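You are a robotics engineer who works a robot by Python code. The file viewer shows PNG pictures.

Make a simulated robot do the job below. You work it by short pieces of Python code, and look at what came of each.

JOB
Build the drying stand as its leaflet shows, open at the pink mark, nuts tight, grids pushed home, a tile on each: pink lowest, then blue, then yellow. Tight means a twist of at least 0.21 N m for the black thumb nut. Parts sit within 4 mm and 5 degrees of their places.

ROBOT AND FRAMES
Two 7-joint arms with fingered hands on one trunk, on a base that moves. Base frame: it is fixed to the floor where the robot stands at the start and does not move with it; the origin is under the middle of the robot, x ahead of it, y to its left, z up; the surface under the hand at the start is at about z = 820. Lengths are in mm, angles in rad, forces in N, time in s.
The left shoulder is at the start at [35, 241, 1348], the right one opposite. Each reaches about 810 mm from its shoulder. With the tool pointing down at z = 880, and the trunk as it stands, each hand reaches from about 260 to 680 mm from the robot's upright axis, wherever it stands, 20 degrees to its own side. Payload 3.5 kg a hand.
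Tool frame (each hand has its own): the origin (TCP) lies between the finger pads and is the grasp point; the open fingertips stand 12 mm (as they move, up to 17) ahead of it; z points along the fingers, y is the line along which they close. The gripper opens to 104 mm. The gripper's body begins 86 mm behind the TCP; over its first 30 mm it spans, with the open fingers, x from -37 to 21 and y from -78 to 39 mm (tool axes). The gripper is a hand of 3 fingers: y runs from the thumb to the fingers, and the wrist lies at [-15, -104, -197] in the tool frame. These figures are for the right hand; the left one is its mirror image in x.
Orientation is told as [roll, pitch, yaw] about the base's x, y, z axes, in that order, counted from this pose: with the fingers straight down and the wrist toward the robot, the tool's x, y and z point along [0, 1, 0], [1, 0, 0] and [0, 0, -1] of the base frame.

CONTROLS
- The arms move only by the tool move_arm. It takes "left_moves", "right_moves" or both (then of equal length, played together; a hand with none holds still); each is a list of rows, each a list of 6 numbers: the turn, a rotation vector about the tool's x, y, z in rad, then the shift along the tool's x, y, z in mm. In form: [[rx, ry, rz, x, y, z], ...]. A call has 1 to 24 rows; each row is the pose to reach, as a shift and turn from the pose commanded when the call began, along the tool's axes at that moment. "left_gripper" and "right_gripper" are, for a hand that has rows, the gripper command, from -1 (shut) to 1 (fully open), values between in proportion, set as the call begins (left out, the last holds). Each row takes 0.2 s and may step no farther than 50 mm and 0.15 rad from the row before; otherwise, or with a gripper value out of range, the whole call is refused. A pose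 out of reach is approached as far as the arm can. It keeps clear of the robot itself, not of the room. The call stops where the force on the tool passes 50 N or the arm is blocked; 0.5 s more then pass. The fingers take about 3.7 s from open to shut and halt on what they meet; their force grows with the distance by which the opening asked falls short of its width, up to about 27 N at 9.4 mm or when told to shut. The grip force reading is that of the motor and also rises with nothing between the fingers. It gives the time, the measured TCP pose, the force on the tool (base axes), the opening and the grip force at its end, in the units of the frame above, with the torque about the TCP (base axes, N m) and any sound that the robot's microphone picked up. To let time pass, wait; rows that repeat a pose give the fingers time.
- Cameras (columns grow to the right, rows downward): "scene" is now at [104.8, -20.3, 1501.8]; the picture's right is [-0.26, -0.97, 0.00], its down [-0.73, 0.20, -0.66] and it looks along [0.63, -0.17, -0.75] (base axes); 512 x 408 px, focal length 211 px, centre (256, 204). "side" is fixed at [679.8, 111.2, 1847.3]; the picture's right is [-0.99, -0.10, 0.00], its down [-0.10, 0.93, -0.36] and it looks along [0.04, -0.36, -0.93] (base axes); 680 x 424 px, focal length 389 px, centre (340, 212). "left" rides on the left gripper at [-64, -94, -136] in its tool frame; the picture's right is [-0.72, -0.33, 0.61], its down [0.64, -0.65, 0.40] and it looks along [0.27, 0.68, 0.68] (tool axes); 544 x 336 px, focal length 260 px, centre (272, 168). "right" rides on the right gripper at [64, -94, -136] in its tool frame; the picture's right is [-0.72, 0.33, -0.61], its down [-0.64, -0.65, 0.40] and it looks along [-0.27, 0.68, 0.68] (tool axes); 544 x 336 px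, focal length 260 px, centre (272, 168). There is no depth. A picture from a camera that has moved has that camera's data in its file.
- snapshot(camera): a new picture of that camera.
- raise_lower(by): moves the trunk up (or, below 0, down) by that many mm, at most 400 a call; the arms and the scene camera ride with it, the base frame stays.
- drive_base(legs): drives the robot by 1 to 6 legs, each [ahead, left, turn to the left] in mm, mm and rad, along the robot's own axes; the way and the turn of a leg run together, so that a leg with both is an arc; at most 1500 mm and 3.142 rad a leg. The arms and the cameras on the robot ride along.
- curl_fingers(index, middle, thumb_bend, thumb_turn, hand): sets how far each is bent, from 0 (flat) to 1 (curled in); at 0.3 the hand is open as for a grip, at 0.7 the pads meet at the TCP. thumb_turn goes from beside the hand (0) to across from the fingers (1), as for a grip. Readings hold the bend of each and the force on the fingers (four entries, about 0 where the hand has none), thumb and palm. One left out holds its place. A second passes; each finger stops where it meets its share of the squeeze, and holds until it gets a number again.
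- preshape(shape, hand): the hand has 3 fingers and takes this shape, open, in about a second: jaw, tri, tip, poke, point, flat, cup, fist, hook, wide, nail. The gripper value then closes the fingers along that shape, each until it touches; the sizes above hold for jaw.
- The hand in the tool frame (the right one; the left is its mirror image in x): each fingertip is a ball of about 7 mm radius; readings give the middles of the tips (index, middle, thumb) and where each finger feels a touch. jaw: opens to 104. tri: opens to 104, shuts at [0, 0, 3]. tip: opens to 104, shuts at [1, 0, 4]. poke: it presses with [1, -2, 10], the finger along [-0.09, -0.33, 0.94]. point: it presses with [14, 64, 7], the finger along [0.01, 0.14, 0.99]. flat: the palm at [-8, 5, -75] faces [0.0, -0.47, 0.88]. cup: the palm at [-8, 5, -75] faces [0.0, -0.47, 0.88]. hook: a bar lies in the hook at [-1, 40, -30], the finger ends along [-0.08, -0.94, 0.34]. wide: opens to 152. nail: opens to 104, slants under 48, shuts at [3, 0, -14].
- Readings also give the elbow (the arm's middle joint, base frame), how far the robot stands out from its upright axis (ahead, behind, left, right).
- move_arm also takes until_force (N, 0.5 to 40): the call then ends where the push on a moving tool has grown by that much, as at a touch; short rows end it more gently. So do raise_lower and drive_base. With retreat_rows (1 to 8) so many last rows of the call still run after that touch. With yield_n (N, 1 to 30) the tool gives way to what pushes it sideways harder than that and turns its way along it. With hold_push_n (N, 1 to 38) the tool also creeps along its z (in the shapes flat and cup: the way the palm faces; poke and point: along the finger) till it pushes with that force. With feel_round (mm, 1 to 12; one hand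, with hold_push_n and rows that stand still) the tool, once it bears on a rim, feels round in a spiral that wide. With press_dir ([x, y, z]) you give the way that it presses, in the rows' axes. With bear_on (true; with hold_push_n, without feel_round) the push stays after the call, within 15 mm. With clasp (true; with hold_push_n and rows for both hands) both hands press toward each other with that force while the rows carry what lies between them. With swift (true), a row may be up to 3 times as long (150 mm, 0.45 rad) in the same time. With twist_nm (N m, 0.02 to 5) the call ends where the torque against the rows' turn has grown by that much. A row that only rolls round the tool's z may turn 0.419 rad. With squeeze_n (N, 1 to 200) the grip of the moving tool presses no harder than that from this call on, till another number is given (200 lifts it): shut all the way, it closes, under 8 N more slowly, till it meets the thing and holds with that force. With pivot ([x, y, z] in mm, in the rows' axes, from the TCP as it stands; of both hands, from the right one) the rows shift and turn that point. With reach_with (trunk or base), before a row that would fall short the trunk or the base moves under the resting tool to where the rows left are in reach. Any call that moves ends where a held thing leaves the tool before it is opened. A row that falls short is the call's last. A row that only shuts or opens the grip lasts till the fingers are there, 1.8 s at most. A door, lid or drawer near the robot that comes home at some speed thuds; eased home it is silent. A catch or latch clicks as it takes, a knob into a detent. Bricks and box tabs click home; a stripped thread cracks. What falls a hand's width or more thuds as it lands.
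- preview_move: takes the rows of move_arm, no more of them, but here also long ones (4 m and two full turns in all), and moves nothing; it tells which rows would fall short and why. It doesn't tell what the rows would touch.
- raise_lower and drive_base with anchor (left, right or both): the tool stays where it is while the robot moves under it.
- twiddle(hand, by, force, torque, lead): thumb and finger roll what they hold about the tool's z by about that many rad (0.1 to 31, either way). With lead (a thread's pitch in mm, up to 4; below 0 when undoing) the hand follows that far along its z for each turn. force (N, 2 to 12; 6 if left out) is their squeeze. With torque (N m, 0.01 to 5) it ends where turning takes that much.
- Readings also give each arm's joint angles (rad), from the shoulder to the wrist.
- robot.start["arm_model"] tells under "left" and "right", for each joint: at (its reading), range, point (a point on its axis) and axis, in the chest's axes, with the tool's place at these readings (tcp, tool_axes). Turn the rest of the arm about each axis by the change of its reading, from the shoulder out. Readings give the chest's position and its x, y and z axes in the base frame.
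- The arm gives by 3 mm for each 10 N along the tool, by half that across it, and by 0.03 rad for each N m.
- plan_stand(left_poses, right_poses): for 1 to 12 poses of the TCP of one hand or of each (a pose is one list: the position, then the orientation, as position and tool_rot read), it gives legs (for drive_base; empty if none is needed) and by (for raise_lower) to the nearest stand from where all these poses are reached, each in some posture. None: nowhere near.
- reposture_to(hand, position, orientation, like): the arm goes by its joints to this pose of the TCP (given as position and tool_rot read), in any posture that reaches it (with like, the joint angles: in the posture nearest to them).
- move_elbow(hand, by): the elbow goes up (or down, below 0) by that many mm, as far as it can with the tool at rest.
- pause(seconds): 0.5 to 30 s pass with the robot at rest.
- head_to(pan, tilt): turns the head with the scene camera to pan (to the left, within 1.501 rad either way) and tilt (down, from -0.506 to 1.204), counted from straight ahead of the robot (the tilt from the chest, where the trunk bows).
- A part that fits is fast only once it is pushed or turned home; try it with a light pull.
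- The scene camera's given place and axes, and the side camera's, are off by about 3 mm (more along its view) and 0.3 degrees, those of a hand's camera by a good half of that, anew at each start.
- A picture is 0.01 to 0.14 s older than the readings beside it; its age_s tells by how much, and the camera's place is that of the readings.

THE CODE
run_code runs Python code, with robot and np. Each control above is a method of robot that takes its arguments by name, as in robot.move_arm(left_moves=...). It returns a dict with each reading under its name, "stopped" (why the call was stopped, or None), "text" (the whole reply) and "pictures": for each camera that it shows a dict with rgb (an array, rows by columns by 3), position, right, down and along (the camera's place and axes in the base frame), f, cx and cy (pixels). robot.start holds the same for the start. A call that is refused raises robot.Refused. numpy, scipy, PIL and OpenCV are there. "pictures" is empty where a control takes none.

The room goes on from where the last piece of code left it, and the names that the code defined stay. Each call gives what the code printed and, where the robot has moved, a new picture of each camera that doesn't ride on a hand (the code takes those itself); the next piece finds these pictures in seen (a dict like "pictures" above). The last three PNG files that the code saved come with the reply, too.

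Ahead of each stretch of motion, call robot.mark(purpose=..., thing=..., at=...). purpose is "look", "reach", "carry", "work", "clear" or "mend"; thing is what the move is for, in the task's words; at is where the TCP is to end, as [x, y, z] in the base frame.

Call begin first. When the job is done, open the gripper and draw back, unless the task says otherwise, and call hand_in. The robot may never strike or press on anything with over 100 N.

Request:
begin()

```text
The code runs in /workdir/runs/start0.
time: 0.0
left_position: [439.3, 81.8, 1118.4]
left_tool_rot: [0.002, -0.003, 0.0]
left_contact_force: [0.5, 0.6, -0.1]
left_torque: [0.0, 0.03, -0.01]
left_finger_gap: 103.5
left_grasp_force: 0.0
left_shape: jaw
left_bend: [0.3, 0.3, 0.3, 0.97]
left_finger forces: [0.0, 0.1, 0.1, 0.0, 0.0, 0.0]
left_fingertips: [[-5.6, 58.6, 2.5], [10.8, 58.9, 4.6], [-1.1, -59.0, 2.0]]
left_joint angles: [0.504, -0.131, -0.447, 2.119, -0.215, -2.0, 0.333]
left_elbow: [191.4, 187.9, 1094.8]
right_position: [445.9, -351.2, 1109.8]
right_tool_rot: [0.001, 0.0, 0.0]
right_contact_force: [0.1, -0.3, 0.1]
right_torque: [-0.02, 0.03, 0.01]
right_finger_gap: 103.5
right_grasp_force: 0.1
right_shape: jaw
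right_bend: [0.3, 0.3, 0.3, 0.97]
right_finger forces: [0.0, 0.1, 0.0, 0.0, 0.1, 0.0]
right_fingertips: [[5.8, 58.0, 2.7], [-11.3, 58.5, 4.1], [0.6, -58.4, 1.6]]
right_joint angles: [0.37, 1.009, -0.173, 2.126, 0.838, -1.459, 0.553]
right_elbow: [115.7, -489.5, 1199.6]
trunk travel left (down, up): [-443.0, 311.0]
robot x, y, heading: [-0.8, 4.5, 0.002]
stands out: [521.0, 240.0, 300.0, 571.0]
chest position: [15.3, -0.1, 1348.6]
chest axes: [[0.9991, 0.0, -0.0418], [0.0, 1.0, 0.0], [0.0418, 0.0, 0.9991]]
head pan, tilt: [-0.264, 0.853]
at 0 s; pictures: scene, side
```

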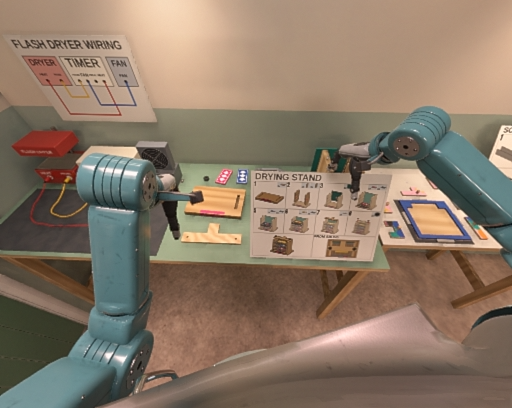

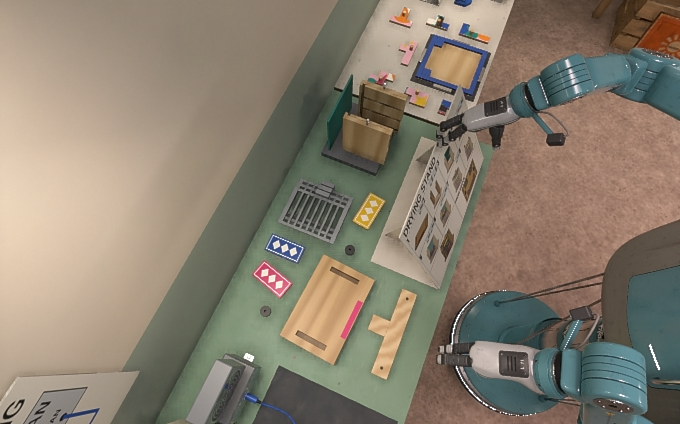

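```python
from PIL import Image
import cv2, os
print(os.getcwd())
print(robot.start.keys())
def save(p,name,crop=None,s=1):
    im=Image.fromarray(p['rgb'] if isinstance(p,dict) else p)
    if crop: im=im.crop(crop)
    if s!=1: im=im.resize((int(im.width*s),int(im.height*s)),Image.LANCZOS)
    im.save(name)
P={}
for c in ['scene','side','left','right']:
    r=robot.snapshot(camera=c); P[c]=r['pictures'][c]
    print({k:v for k,v in P[c].items() if k!='rgb'})
save(P['scene'],'a.png',(240,160,400,270),7)
save(P['left'],'b.png',None,2)
save(P['right'],'c.png',None,2)
print(robot.start['arm_model'])
```

```text
/workdir/runs/start0
dict_keys(['stopped', 'text', 'time', 'left_position', 'left_tool_rot', 'left_contact_force', 'left_torque', 'left_finger_gap', 'left_grasp_force', 'left_shape', 'left_bend', 'left_finger forces', 'left_fingertips', 'left_joint angles', 'left_elbow', 'right_position', 'right_tool_rot', 'right_contact_force', 'right_torque', 'right_finger_gap', 'right_grasp_force', 'right_shape', 'right_bend', 'right_finger forces', 'right_fingertips', 'right_joint angles', 'right_elbow', 'trunk travel left (down, up)', 'robot x, y, heading', 'stands out', 'chest position', 'chest axes', 'head pan, tilt', 'pictures', 'arm_model'])
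{'position': array([ 104.8,  -20.3, 1501.8]), 'right': array([-0.2607, -0.9654,  0.    ]), 'down': array([-0.7272,  0.1964, -0.6577]), 'along': array([ 0.6349, -0.1715, -0.7533]), 'f': 210.9, 'cx': 256.0, 'cy': 204.0, 'age_s': 0.028}
{'position': array([ 679.8,  111.2, 1847.3]), 'right': array([-0.9947, -0.103 ,  0.    ]), 'down': array([-0.0961,  0.9281, -0.3598]), 'along': array([ 0.0371, -0.3579, -0.933 ]), 'f': 389.1, 'cx': 340.0, 'cy': 212.0, 'age_s': 0.066}
{'position': array([ 344.9,   17.6, 1252.7]), 'right': array([-0.3274, -0.7188, -0.6133]), 'down': array([-0.6522,  0.6416, -0.4038]), 'along': array([ 0.6837,  0.2678, -0.6789]), 'f': 259.7, 'cx': 272.0, 'cy': 168.0, 'age_s': 0.05}
{'position': array([ 350.9, -288.2, 1245.8]), 'right': array([ 0.3264, -0.7189,  0.6137]), 'down': array([-0.6516, -0.6415, -0.405 ]), 'along': array([ 0.6847, -0.2677, -0.6778]), 'f': 259.7, 'cx': 272.0, 'cy': 168.0, 'age_s': 0.024}
{'left': {'at': [0.50475, -0.13073, -0.44715, 2.1197, -0.21537, -1.99997, 0.33336], 'range': [[-1.15192, 2.96706], [-0.40143, 2.56563], [-2.56563, 2.56563], [0.03491, 2.51327], [-2.86234, 2.86234], [-2.00713, 2.00713], [-3.00197, 3.00197]], 'point': [[20.0, 173.5, 0.0], [20.0, 240.5, 0.0], [63.4, 228.7, -78.5], [186.5, 188.9, -247.8], [245.3, 152.7, -184.6], [321.0, 96.4, -20.5], [355.9, 96.4, -63.0]], 'axis': [[0.0, -1.0, 0.0], [0.8753, 0.0, 0.4836], [-0.4795, 0.1304, 0.8678], [-0.4353, -0.894, -0.1062], [-0.3999, 0.2977, -0.8669], [-0.2528, -0.9449, -0.2079], [-0.6347, -0.0002, 0.7728]], 'slides': [False, False, False, False, False, False, False], 'tcp': [433.6, 81.3, -213.2], 'tool_axes': [[-0.0002, 1.0, 0.0002], [0.9991, 0.0002, 0.0418], [0.0418, 0.0002, -0.9991]]}, 'right': {'at': [0.37071, 1.00828, -0.17244, 2.12564, 0.83741, -1.45927, 0.55379], 'range':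 [[-1.15192, 2.96706], [-0.40143, 2.56563], [-2.56563, 2.56563], [0.03491, 2.51327], [-2.86234, 2.86234], [-2.00713, 2.00713], [-3.00197, 3.00197]], 'point': [[20.0, -173.5, 0.0], [20.0, -240.5, 0.0], [37.5, -317.1, -45.0], [106.2, -493.0, -143.6], [190.0, -465.7, -112.2], [327.0, -366.6, -27.0], [361.9, -366.6, -69.5]], 'axis': [[0.0, -1.0, 0.0], [-0.9321, 0.0, -0.3622], [0.1932, -0.8459, -0.4971], [-0.1419, -0.5254, 0.8389], [0.7235, 0.5234, 0.4502], [0.407, -0.8501, 0.3343], [0.6347, -0.0001, -0.7728]], 'slides': [False, False, False, False, False, False, False], 'tcp': [439.6, -351.5, -219.7], 'tool_axes': [[-0.0007, 1.0, -0.0007], [0.9991, 0.0007, 0.0418], [0.0418, -0.0007, -0.9991]]}}
at 0 s; pictures: a.png, b.png, c.png
```

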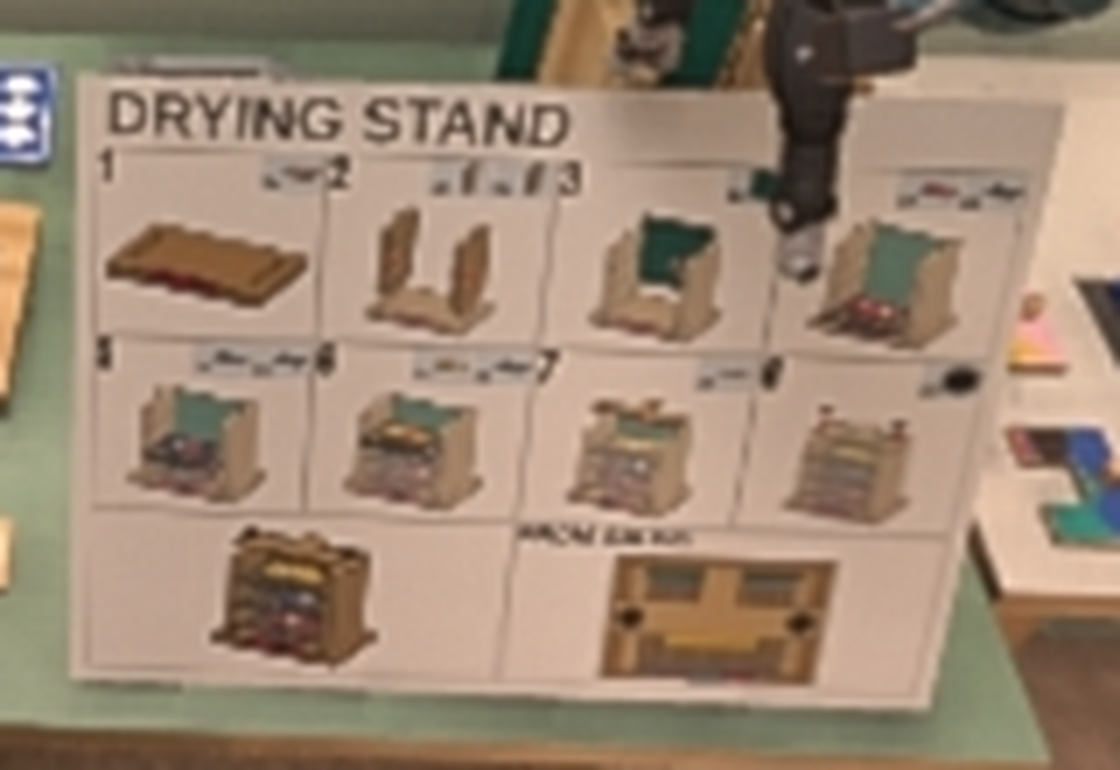

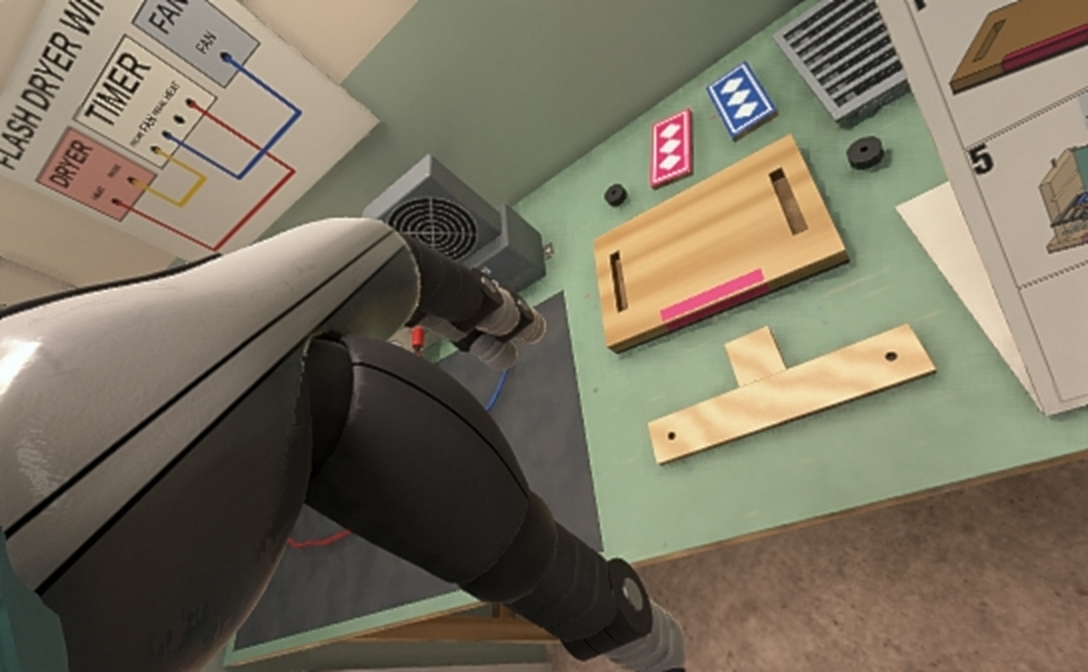

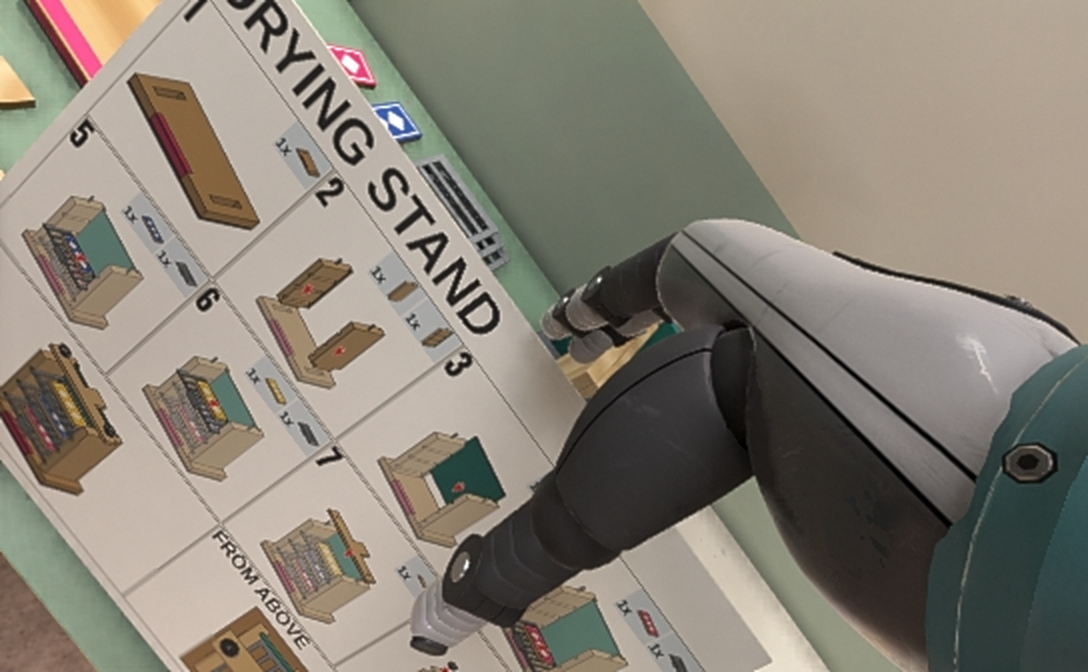

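```python
im=Image.fromarray(P['right']['rgb']).resize((544*5,336*5),Image.LANCZOS).rotate(52,Image.BICUBIC,expand=True)
print(im.size)
im.crop((0,1450,1700,2900)).save('a.png')
save(P['side'],'b.png',(300,60,440,200),8)
save(P['side'],'c.png',(240,165,440,390),5)
```

```text
(3000, 3178)
at 0 s; pictures: a.png, b.png, c.png
```

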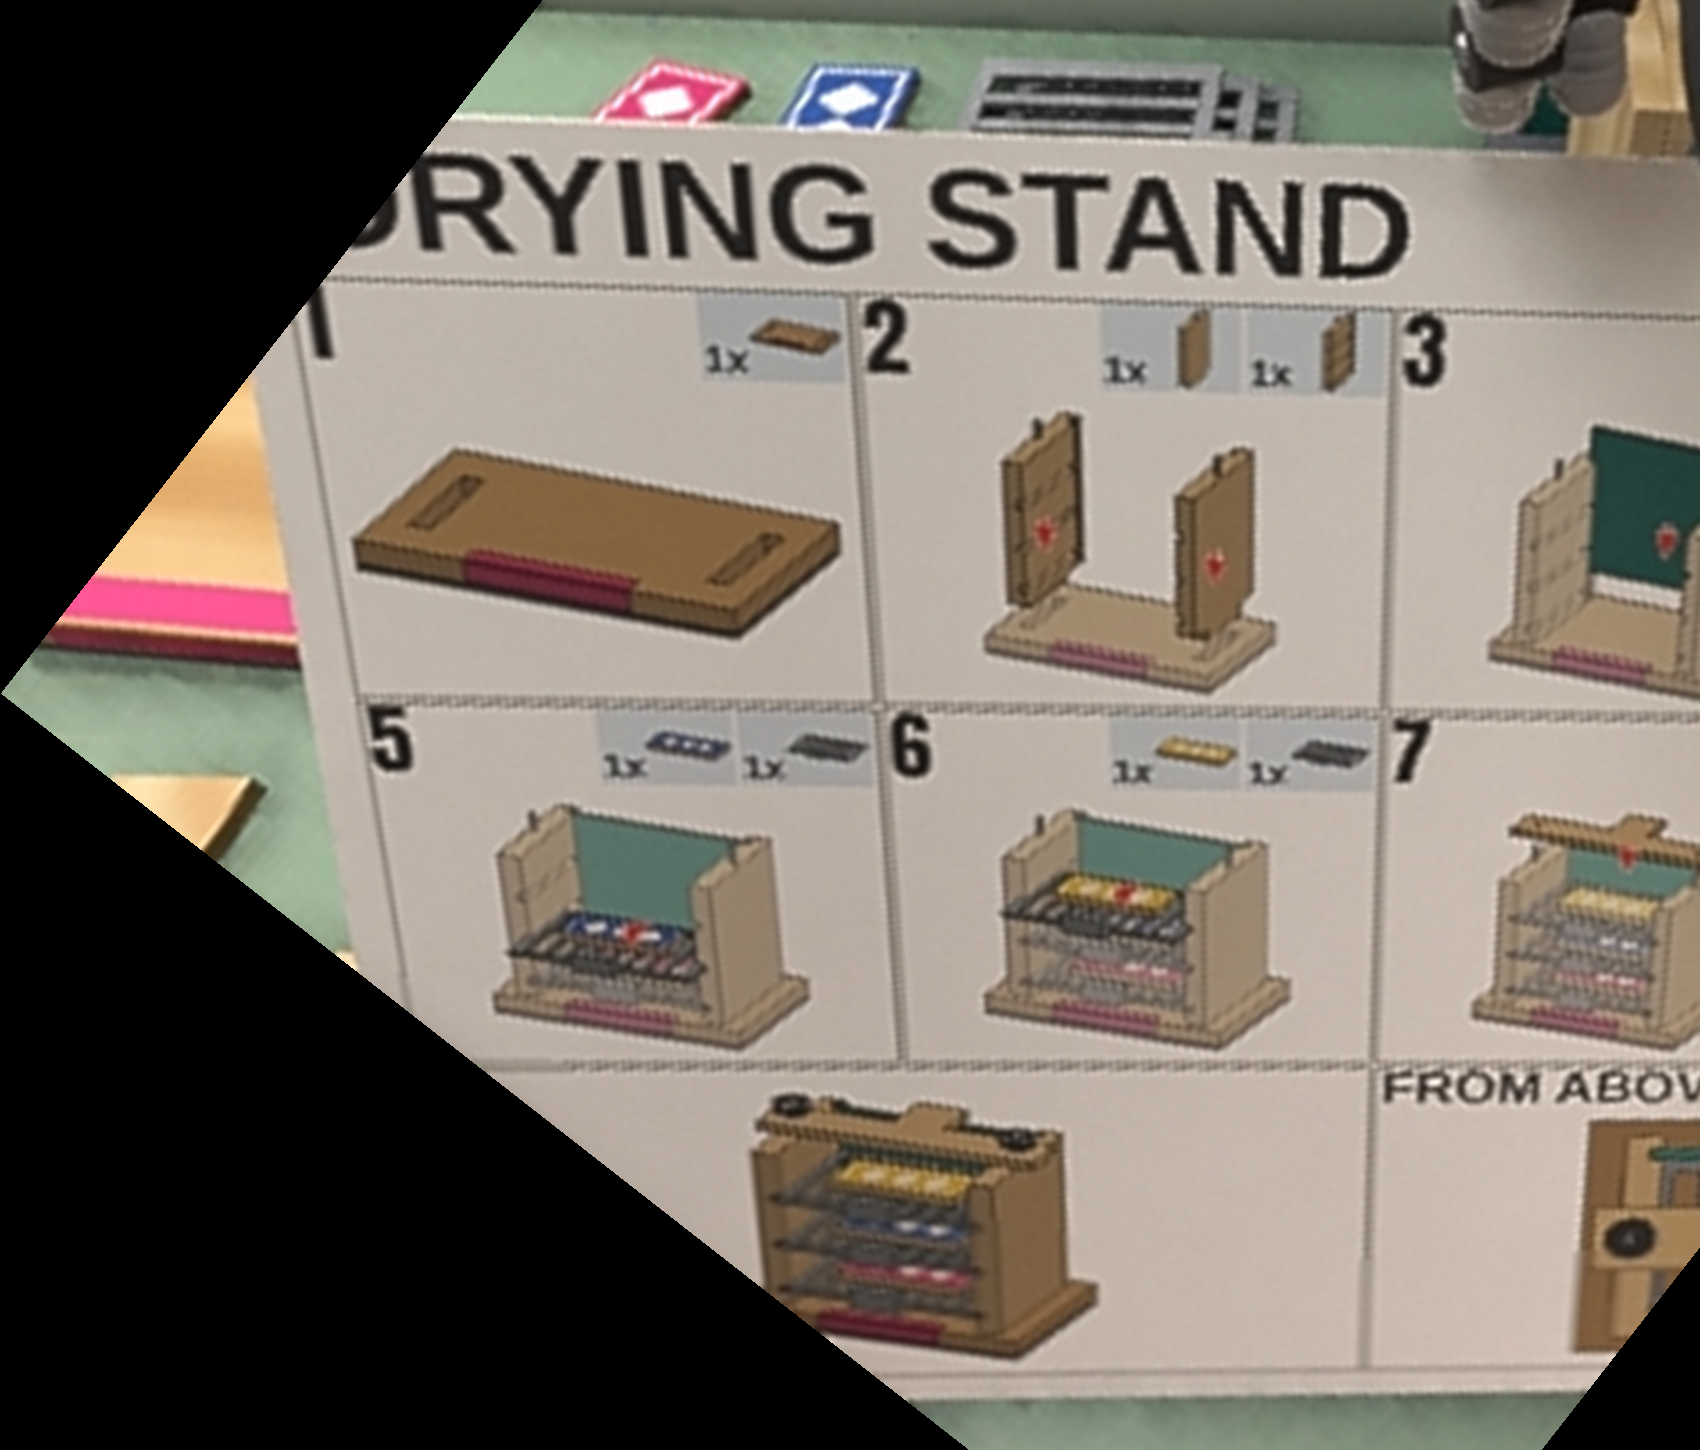

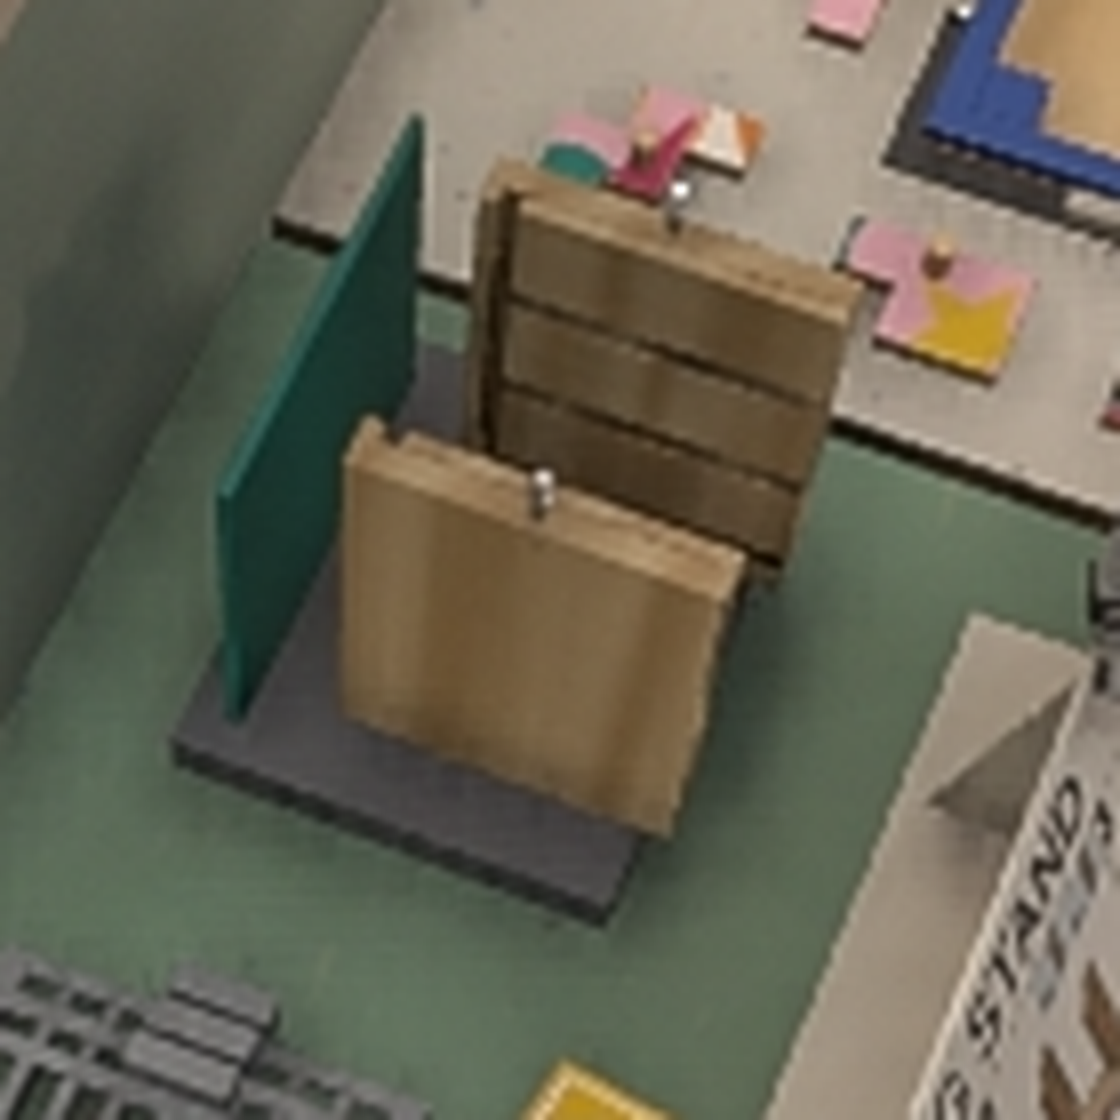

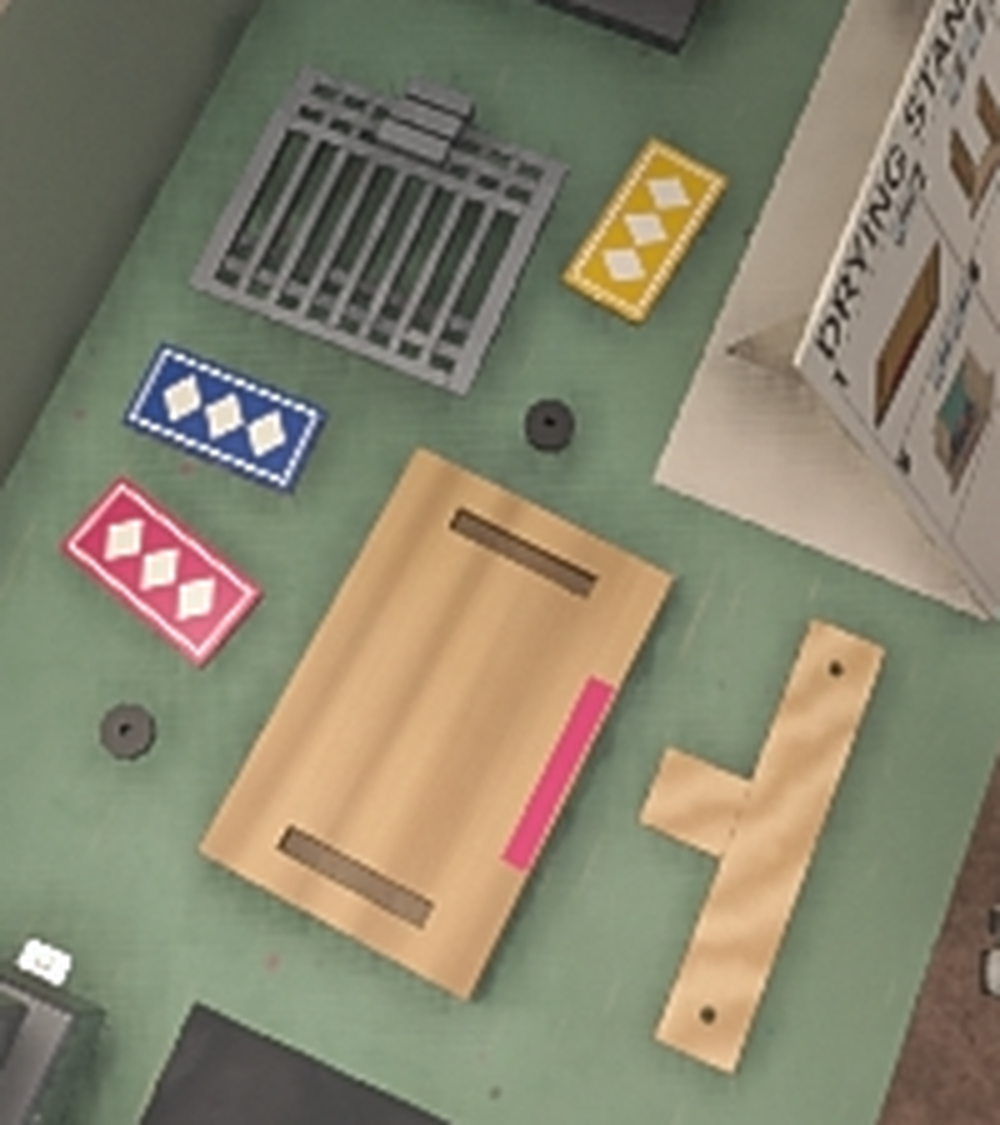

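```python
from scipy.spatial.transform import Rotation as Rot
from PIL import ImageDraw
np.set_printoptions(precision=3,suppress=True,linewidth=160)
def ray(p,u,v):
    d=p['along']+p['right']*(u-p['cx'])/p['f']+p['down']*(v-p['cy'])/p['f']
    return np.array(p['position'],float),d/np.linalg.norm(d)
def bp(p,u,v,z):
    o,d=ray(p,u,v); return o+d*(z-o[2])/d[2]
def proj(p,X):
    X=np.asarray(X,float)-p['position']
    w=X@p['along']
    return np.stack([p['cx']+p['f']*(X@p['right'])/w,p['cy']+p['f']*(X@p['down'])/w],-1)
def tri(*obs):
    A=np.zeros((3,3));b=np.zeros(3);rs=[]
    for p,u,v in obs:
        o,d=ray(p,u,v);M=np.eye(3)-np.outer(d,d);A+=M;b+=M@o;rs.append((o,M))
    X=np.linalg.solve(A,b)
    return X,[float(np.linalg.norm(M@(X-o))) for o,M in rs]
def ortho(p,z,x0,x1,y0,y1,s=2,grid=50,name=None):
    # image up=+x, left=+y
    H=int((x1-x0)*s);W=int((y1-y0)*s)
    xs=x1-(np.arange(H)+.5)/s; ys=y1-(np.arange(W)+.5)/s
    X=np.stack([np.repeat(xs[:,None],W,1),np.repeat(ys[None],H,0),np.full((H,W),z)],-1)
    uv=proj(p,X).astype(np.float32)
    im=cv2.remap(p['rgb'],uv[...,0]-.5,uv[...,1]-.5,cv2.INTER_CUBIC)
    im=Image.fromarray(im)
    if grid:
        d=ImageDraw.Draw(im,'RGBA')
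        for x in np.arange(np.ceil(x0/grid)*grid,x1,grid):
            d.line([(0,(x1-x)*s),(W,(x1-x)*s)],fill=(255,255,0,70));d.text((2,(x1-x)*s),str(int(x)),fill=(255,255,0,255))
        for y in np.arange(np.ceil(y0/grid)*grid,y1,grid):
            d.line([((y1-y)*s,0),((y1-y)*s,H)],fill=(255,255,0,70));d.text(((y1-y)*s+2,2),str(int(y)),fill=(255,255,0,255))
    if name: im.save(name)
    return im
P0=dict(P)
ortho(P['side'],820,300,1000,-620,250,1.7,name='a.png')
ortho(P['left'],820,450,900,-300,200,2.5,name='b.png')
# triangulate few points
S=lambda u,v:(P['side'],240+u/5,165+v/5)
L=lambda u,v:(P['left'],u/2,v/2)
for n,a,b in [('barhole L',(708,1015),(671,435)),('barhole R',(835,668),(891,356)),('base FL',(470,997),(608,343)),('base FR',(675,577),(849,256)),('base BR',(420,449),(792,135)),('base BL',(200,849),(594,239)),('nutL',(126,730),(615,191)),('nutR',(549,422),(866,148)),('leaf foot',(654,481),(896,207)),('mat',(197,1002),(563,290)),('grid c',(465,396),(838,118)),('grid c2',(192,283),(773,37))]:
    print(n,tri(S(*a),L(*b)))
```

```text
barhole L (array([575.732, 117.279, 818.492]), [3.2396334791789294, 3.239633479178904])
barhole R (array([520.801, -59.543, 811.452]), [2.1012687739564573, 2.1012687739565066])
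base FL (array([693.347, 119.315, 835.89 ]), [1.3901063028683647, 1.3901063028684018])
base FR (array([608.436, -97.335, 817.94 ]), [2.2199669170600163, 2.2199669170600265])
base BR (array([ 750.533, -151.553,  828.555]), [0.7495069005695176, 0.7495069005695087])
base BL (array([834.545,  65.533, 833.962]), [1.9063440884340643, 1.9063440884340384])
nutL (array([882.73 ,  10.503, 827.043]), [0.8352460602998295, 0.8352460602998166])
nutR (array([ 682.823, -175.952,  822.303]), [0.2275320633722791, 0.22753206337239465])
leaf foot (array([ 622.885, -151.863,  809.613]), [0.6701897449777086, 0.6701897449778592])
mat (array([827.384, 136.95 , 813.17 ]), [2.7154778635539008, 2.7154778635539656])
grid c (array([ 729.631, -185.458,  825.874]), [0.3977293691176547, 0.39772936911767726])
grid c2 (array([ 888.222, -232.469,  827.104]), [1.482066403195807, 1.4820664031960018])
at 0 s; pictures: a.png, b.png
```

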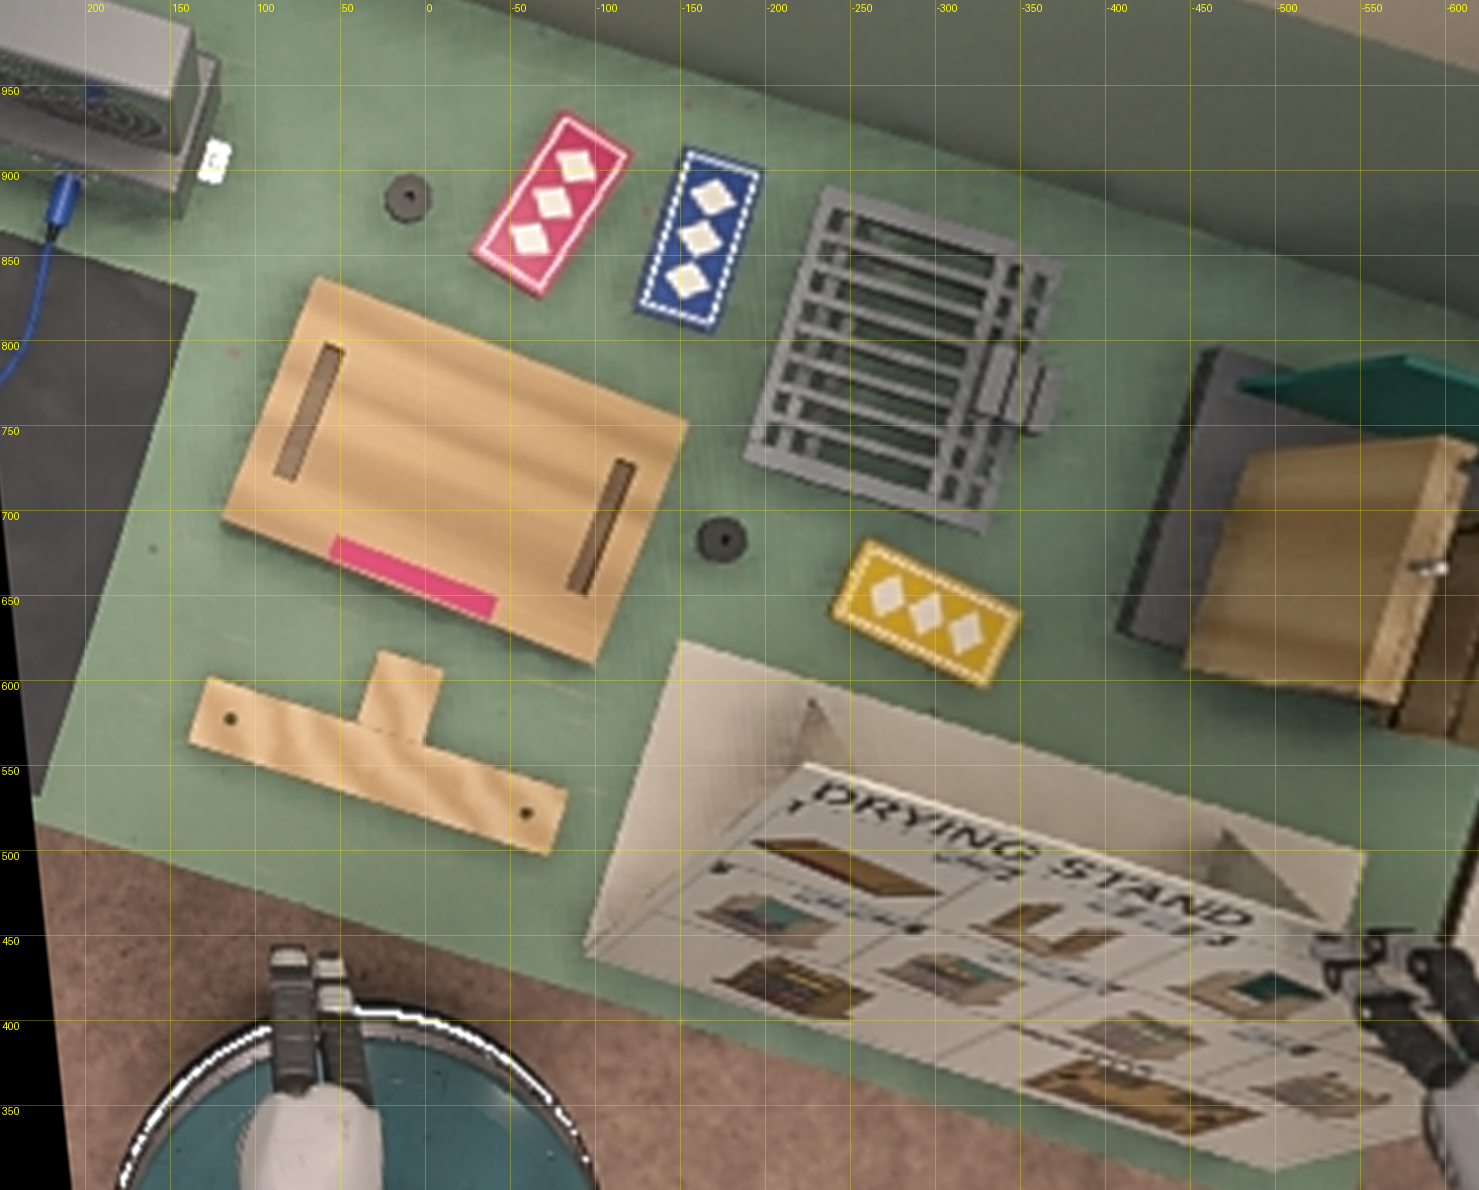

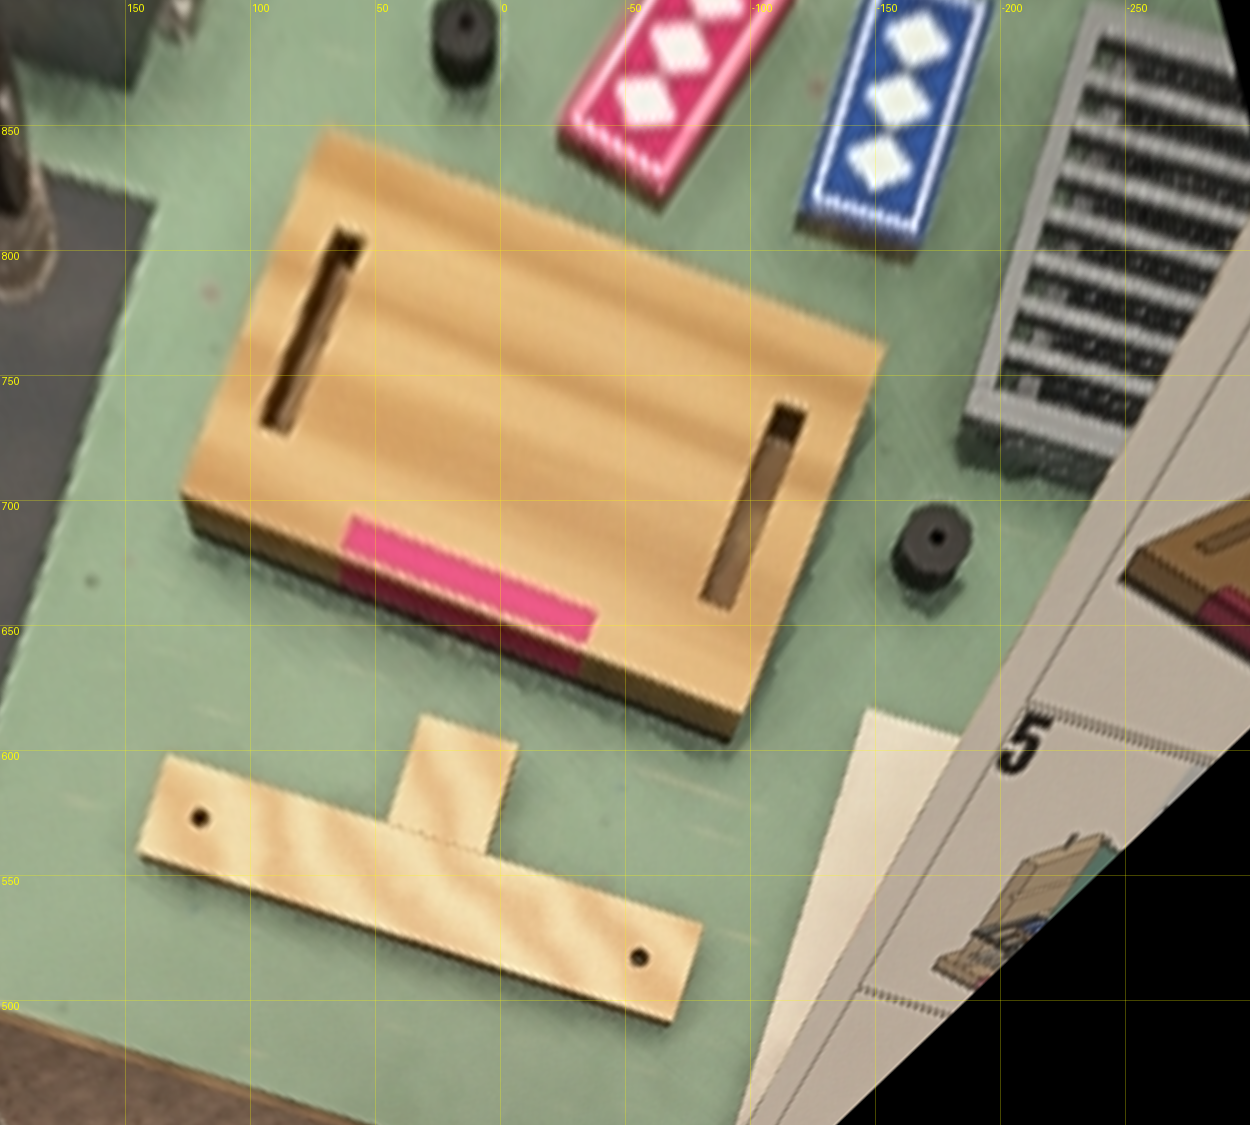

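```python
im.crop((1000,1500,2400,3000)).save('a.png')
sc=lambda u,v:(P['scene'],240+u/7,160+v/7)
print('leaf TL',tri(sc(78,73),S(795,362)))
print('leaf BL',tri(sc(70,680),S(990,620),L(1048,416)))
save(P['side'],'b.png',(390,70,510,300),5)
save(P['scene'],'c.png',(130,130,400,280),5)
```

```text
leaf TL (array([ 584.86 , -135.567, 1090.556]), [0.7756459569944913, 0.7756459569945082])
leaf BL (array([438.947, -91.04 , 821.366]), [5.230963879745326, 4.056308767876288, 8.285224841745196])
at 0 s; pictures: a.png, b.png, c.png
```

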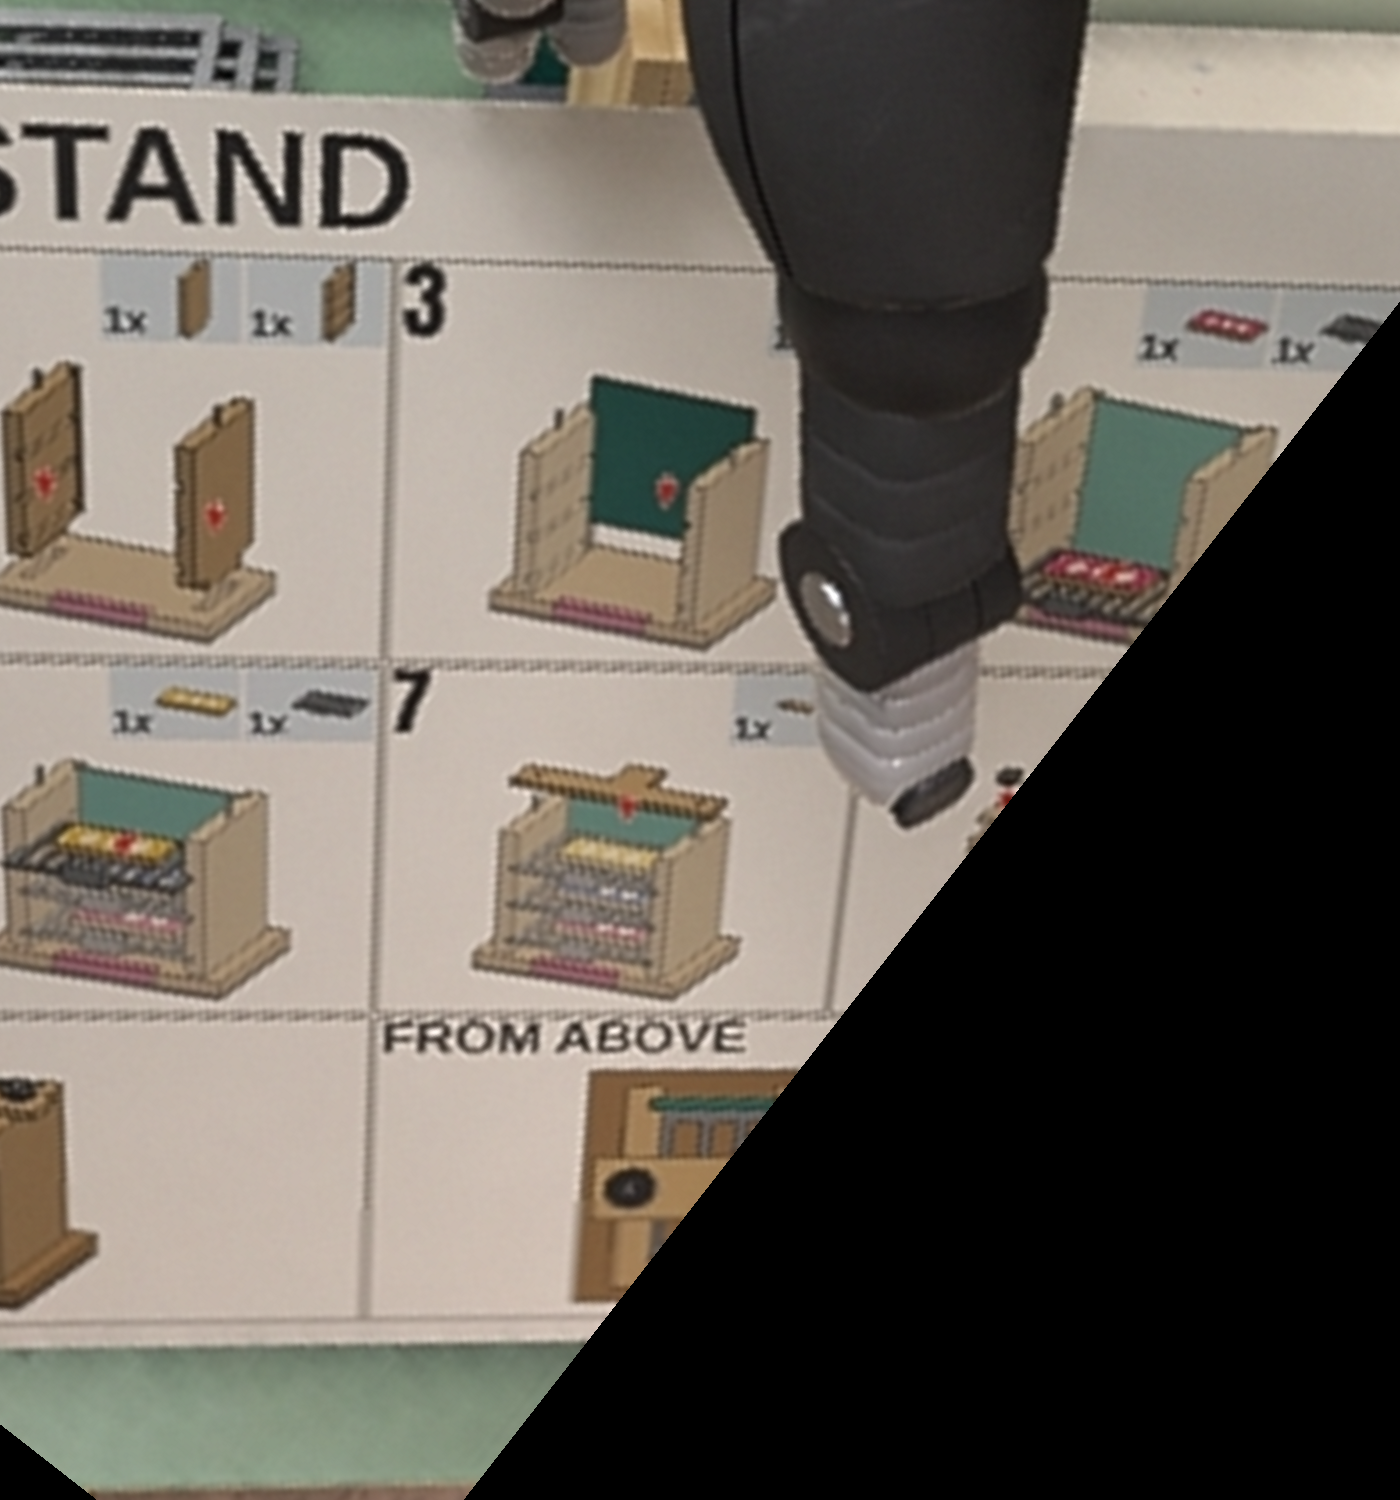

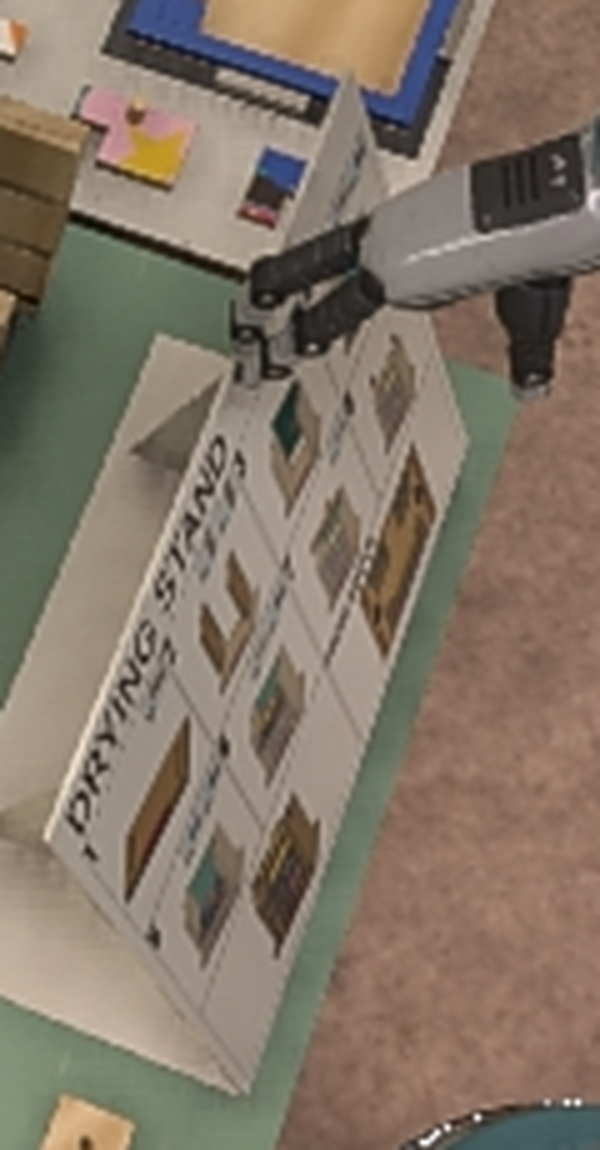

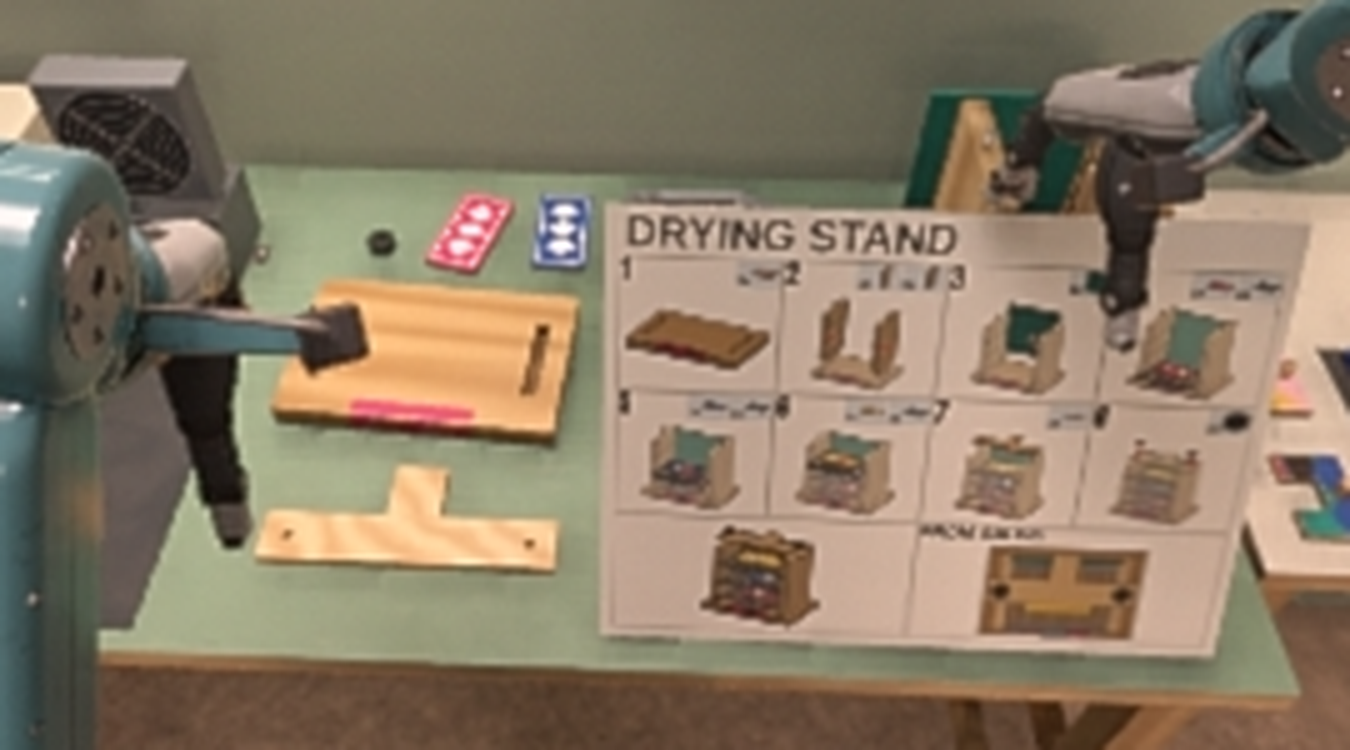

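```python
S2=lambda u,v:(P['side'],390+u/5,70+v/5)
S3=lambda u,v:(P['side'],300+u/8,60+v/8)
sc2=lambda u,v:(P['scene'],130+u/5,130+v/5)
Rr=lambda u,v:(P['right'],u/2,v/2)
print('leaf TR',tri(sc(1064,103),S2(350,68)))
print('leaf BR',tri(sc(930,710),S2(470,438)))
print('leaf BL',tri(sc(70,680),S2(247,1092)))
print('table FR',tri(sc2(1298,692),S2(520,383)))
print('back TL',tri(sc2(930,92),S3(225,492)))
print('sideL top back-left',tri(sc2(962,100),S3(347,457)))
print('stud L',tri(sc2(990,138),S3(544,480)))
for z in [812]:
    print('table edge',bp(*sc2(100,652),z),bp(*sc2(1298,692),z),'back',bp(*sc2(260,166),z),bp(*sc2(880,180),z))
    print('wall',bp(*S(0,490),z),bp(*S(262,0),z),bp(*S3(0,725),z))
for z in [960,970,980]:
    print(z,'L',[bp(*S3(*a),z)[:2] for a in [(347,457),(368,417),(745,553),(727,600)]])
    print(z,'R',[bp(*S3(*a),z)[:2] for a in [(482,192),(500,155),(862,282),(848,325)]])
    print(z,'B',[bp(*S3(*a),z)[:2] for a in [(225,492),(418,115)]])
```

```text
leaf TR (array([ 459.033, -534.435, 1089.437]), [1.6359456108451251, 1.6359456108451624])
leaf BR (array([ 315.006, -491.632,  831.803]), [1.7743638127653056, 1.774363812765294])
leaf BL (array([440.619, -91.394, 830.39 ]), [2.033056870987516, 2.033056870987512])
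table FR (array([ 280.991, -537.354,  823.081]), [2.1703738372072006, 2.1703738372070407])
back TL (array([ 770.649, -462.742,  989.511]), [1.9864382367746536, 1.986438236774632])
sideL top back-left (array([ 731.647, -468.175, 1006.621]), [2.110604029214176, 2.1106040292139863])
stud L (array([ 668.732, -457.882, 1016.906]), [2.978193435947663, 2.9781934359475284])
table edge [529.034 251.586 812.   ] [ 283.875 -543.061  812.   ] back [1060.126  122.099  812.   ] [ 869.932 -493.822  812.   ]
wall [ 975.705 -110.383  812.   ] [ 878.114 -421.157  812.   ] [ 862.362 -472.122  812.   ]
960 L [array([ 734.285, -502.987]), array([ 728.805, -519.687]), array([ 598.733, -479.017]), array([ 603.672, -460.256])]
960 R [array([ 698.258, -617.005]), array([ 693.308, -633.58 ]), array([ 564.444, -592.487]), array([ 568.498, -574.072])]
960 B [array([ 773.626, -484.942]), array([ 723.601, -647.999])]
970 L [array([ 733.671, -496.065]), array([ 728.253, -512.577]), array([ 599.646, -472.366]), array([ 604.53 , -453.815])]
970 R [array([ 698.05 , -608.798]), array([ 693.156, -625.186]), array([ 565.744, -584.556]), array([ 569.752, -566.349])]
970 B [array([ 772.568, -478.224]), array([ 723.107, -639.443])]
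980 L [array([ 733.057, -489.143]), array([ 727.701, -505.467]), array([ 600.56 , -465.714]), array([ 605.388, -447.375])]
980 R [array([ 697.842, -600.591]), array([ 693.003, -616.792]), array([ 567.044, -576.626]), array([ 571.007, -558.626])]
980 B [array([ 771.511, -471.505]), array([ 722.614, -630.886])]
at 0 s; pictures: none, as the robot has not moved
```

```python
TH=np.radians(-17.3)
RT=Rot.from_euler('z',TH).as_matrix()
def W(a): return RT@np.asarray(a,float)      # table->base
def T(x): return RT.T@np.asarray(x,float)    # base->table
R0=np.array([[0,1,0],[1,0,0],[0,0,-1.]]).T
def R_of(rpy): return Rot.from_euler('xyz',rpy).as_matrix()@R0
def rpy_of(R): return Rot.from_matrix(R@R0.T).as_euler('xyz')
def RTab(yaw,pitch=0,roll=0):  # degrees in table frame
    return RT@Rot.from_euler('xyz',np.radians([roll,pitch,yaw])).as_matrix()@R0
def pose6(a,yaw,pitch=0,roll=0): return [float(v) for v in list(W(a))+list(rpy_of(RTab(yaw,pitch,roll)))]
for n,kw in [('pinkR',dict(right_poses=[pose6([862,192,822],77)])),('pinkL',dict(left_poses=[pose6([862,192,822],-103)])),
             ('sides',dict(right_poses=[pose6([779,-257,960],90),pose6([779,-374,960],90),pose6([877,-305,960],0)])),
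             ('sides+base',dict(right_poses=[pose6([779,-257,960],90),pose6([779,-374,960],90),pose6([700,290,960],86)])),
             ('gridR',dict(right_poses=[pose6([841,-94,835],90)])),
             ('gridL',dict(left_poses=[pose6([841,-94,835],0)]))]:
    r=robot.plan_stand(**kw); print(n,r['text'])
for uv in [(452,350),(510,291),(510,412),(505,352)]:
    print([T(bp(P['side'],*uv,z)) for z in (100,250)])
save(P['side'],'a.png',(420,200,680,424),4)
```

```text
pinkR legs: [[375.0, 75.0, 0.0]]
by: -100.0
pinkL legs: [[225.0, 75.0, 0.0], [0.0, 0.0, -1.047]]
by: -300.0
sides legs: [[225.0, -225.0, 0.0]]
by: 0.0
sides+base legs: [[300.0, -75.0, 0.0], [0.0, 0.0, 0.262]]
by: -100.0
gridR legs: [[225.0, -150.0, 0.0]]
by: -200.0
gridL legs: [[225.0, -225.0, 0.0], [0.0, 0.0, -0.262]]
by: -200.0
[array([198.97,  77.7 , 100.  ]), array([234.769,  97.498, 250.   ])]
[array([  35.266, -262.68 ,  100.   ]), array([  85.118, -213.661,  250.   ])]
[array([-85.354, 211.267, 100.   ]), array([-25.147, 219.599, 250.   ])]
[array([ -9.295,  -2.942, 100.   ]), array([ 44.383,  23.779, 250.   ])]
at 0 s; pictures: scene, side, a.png
```

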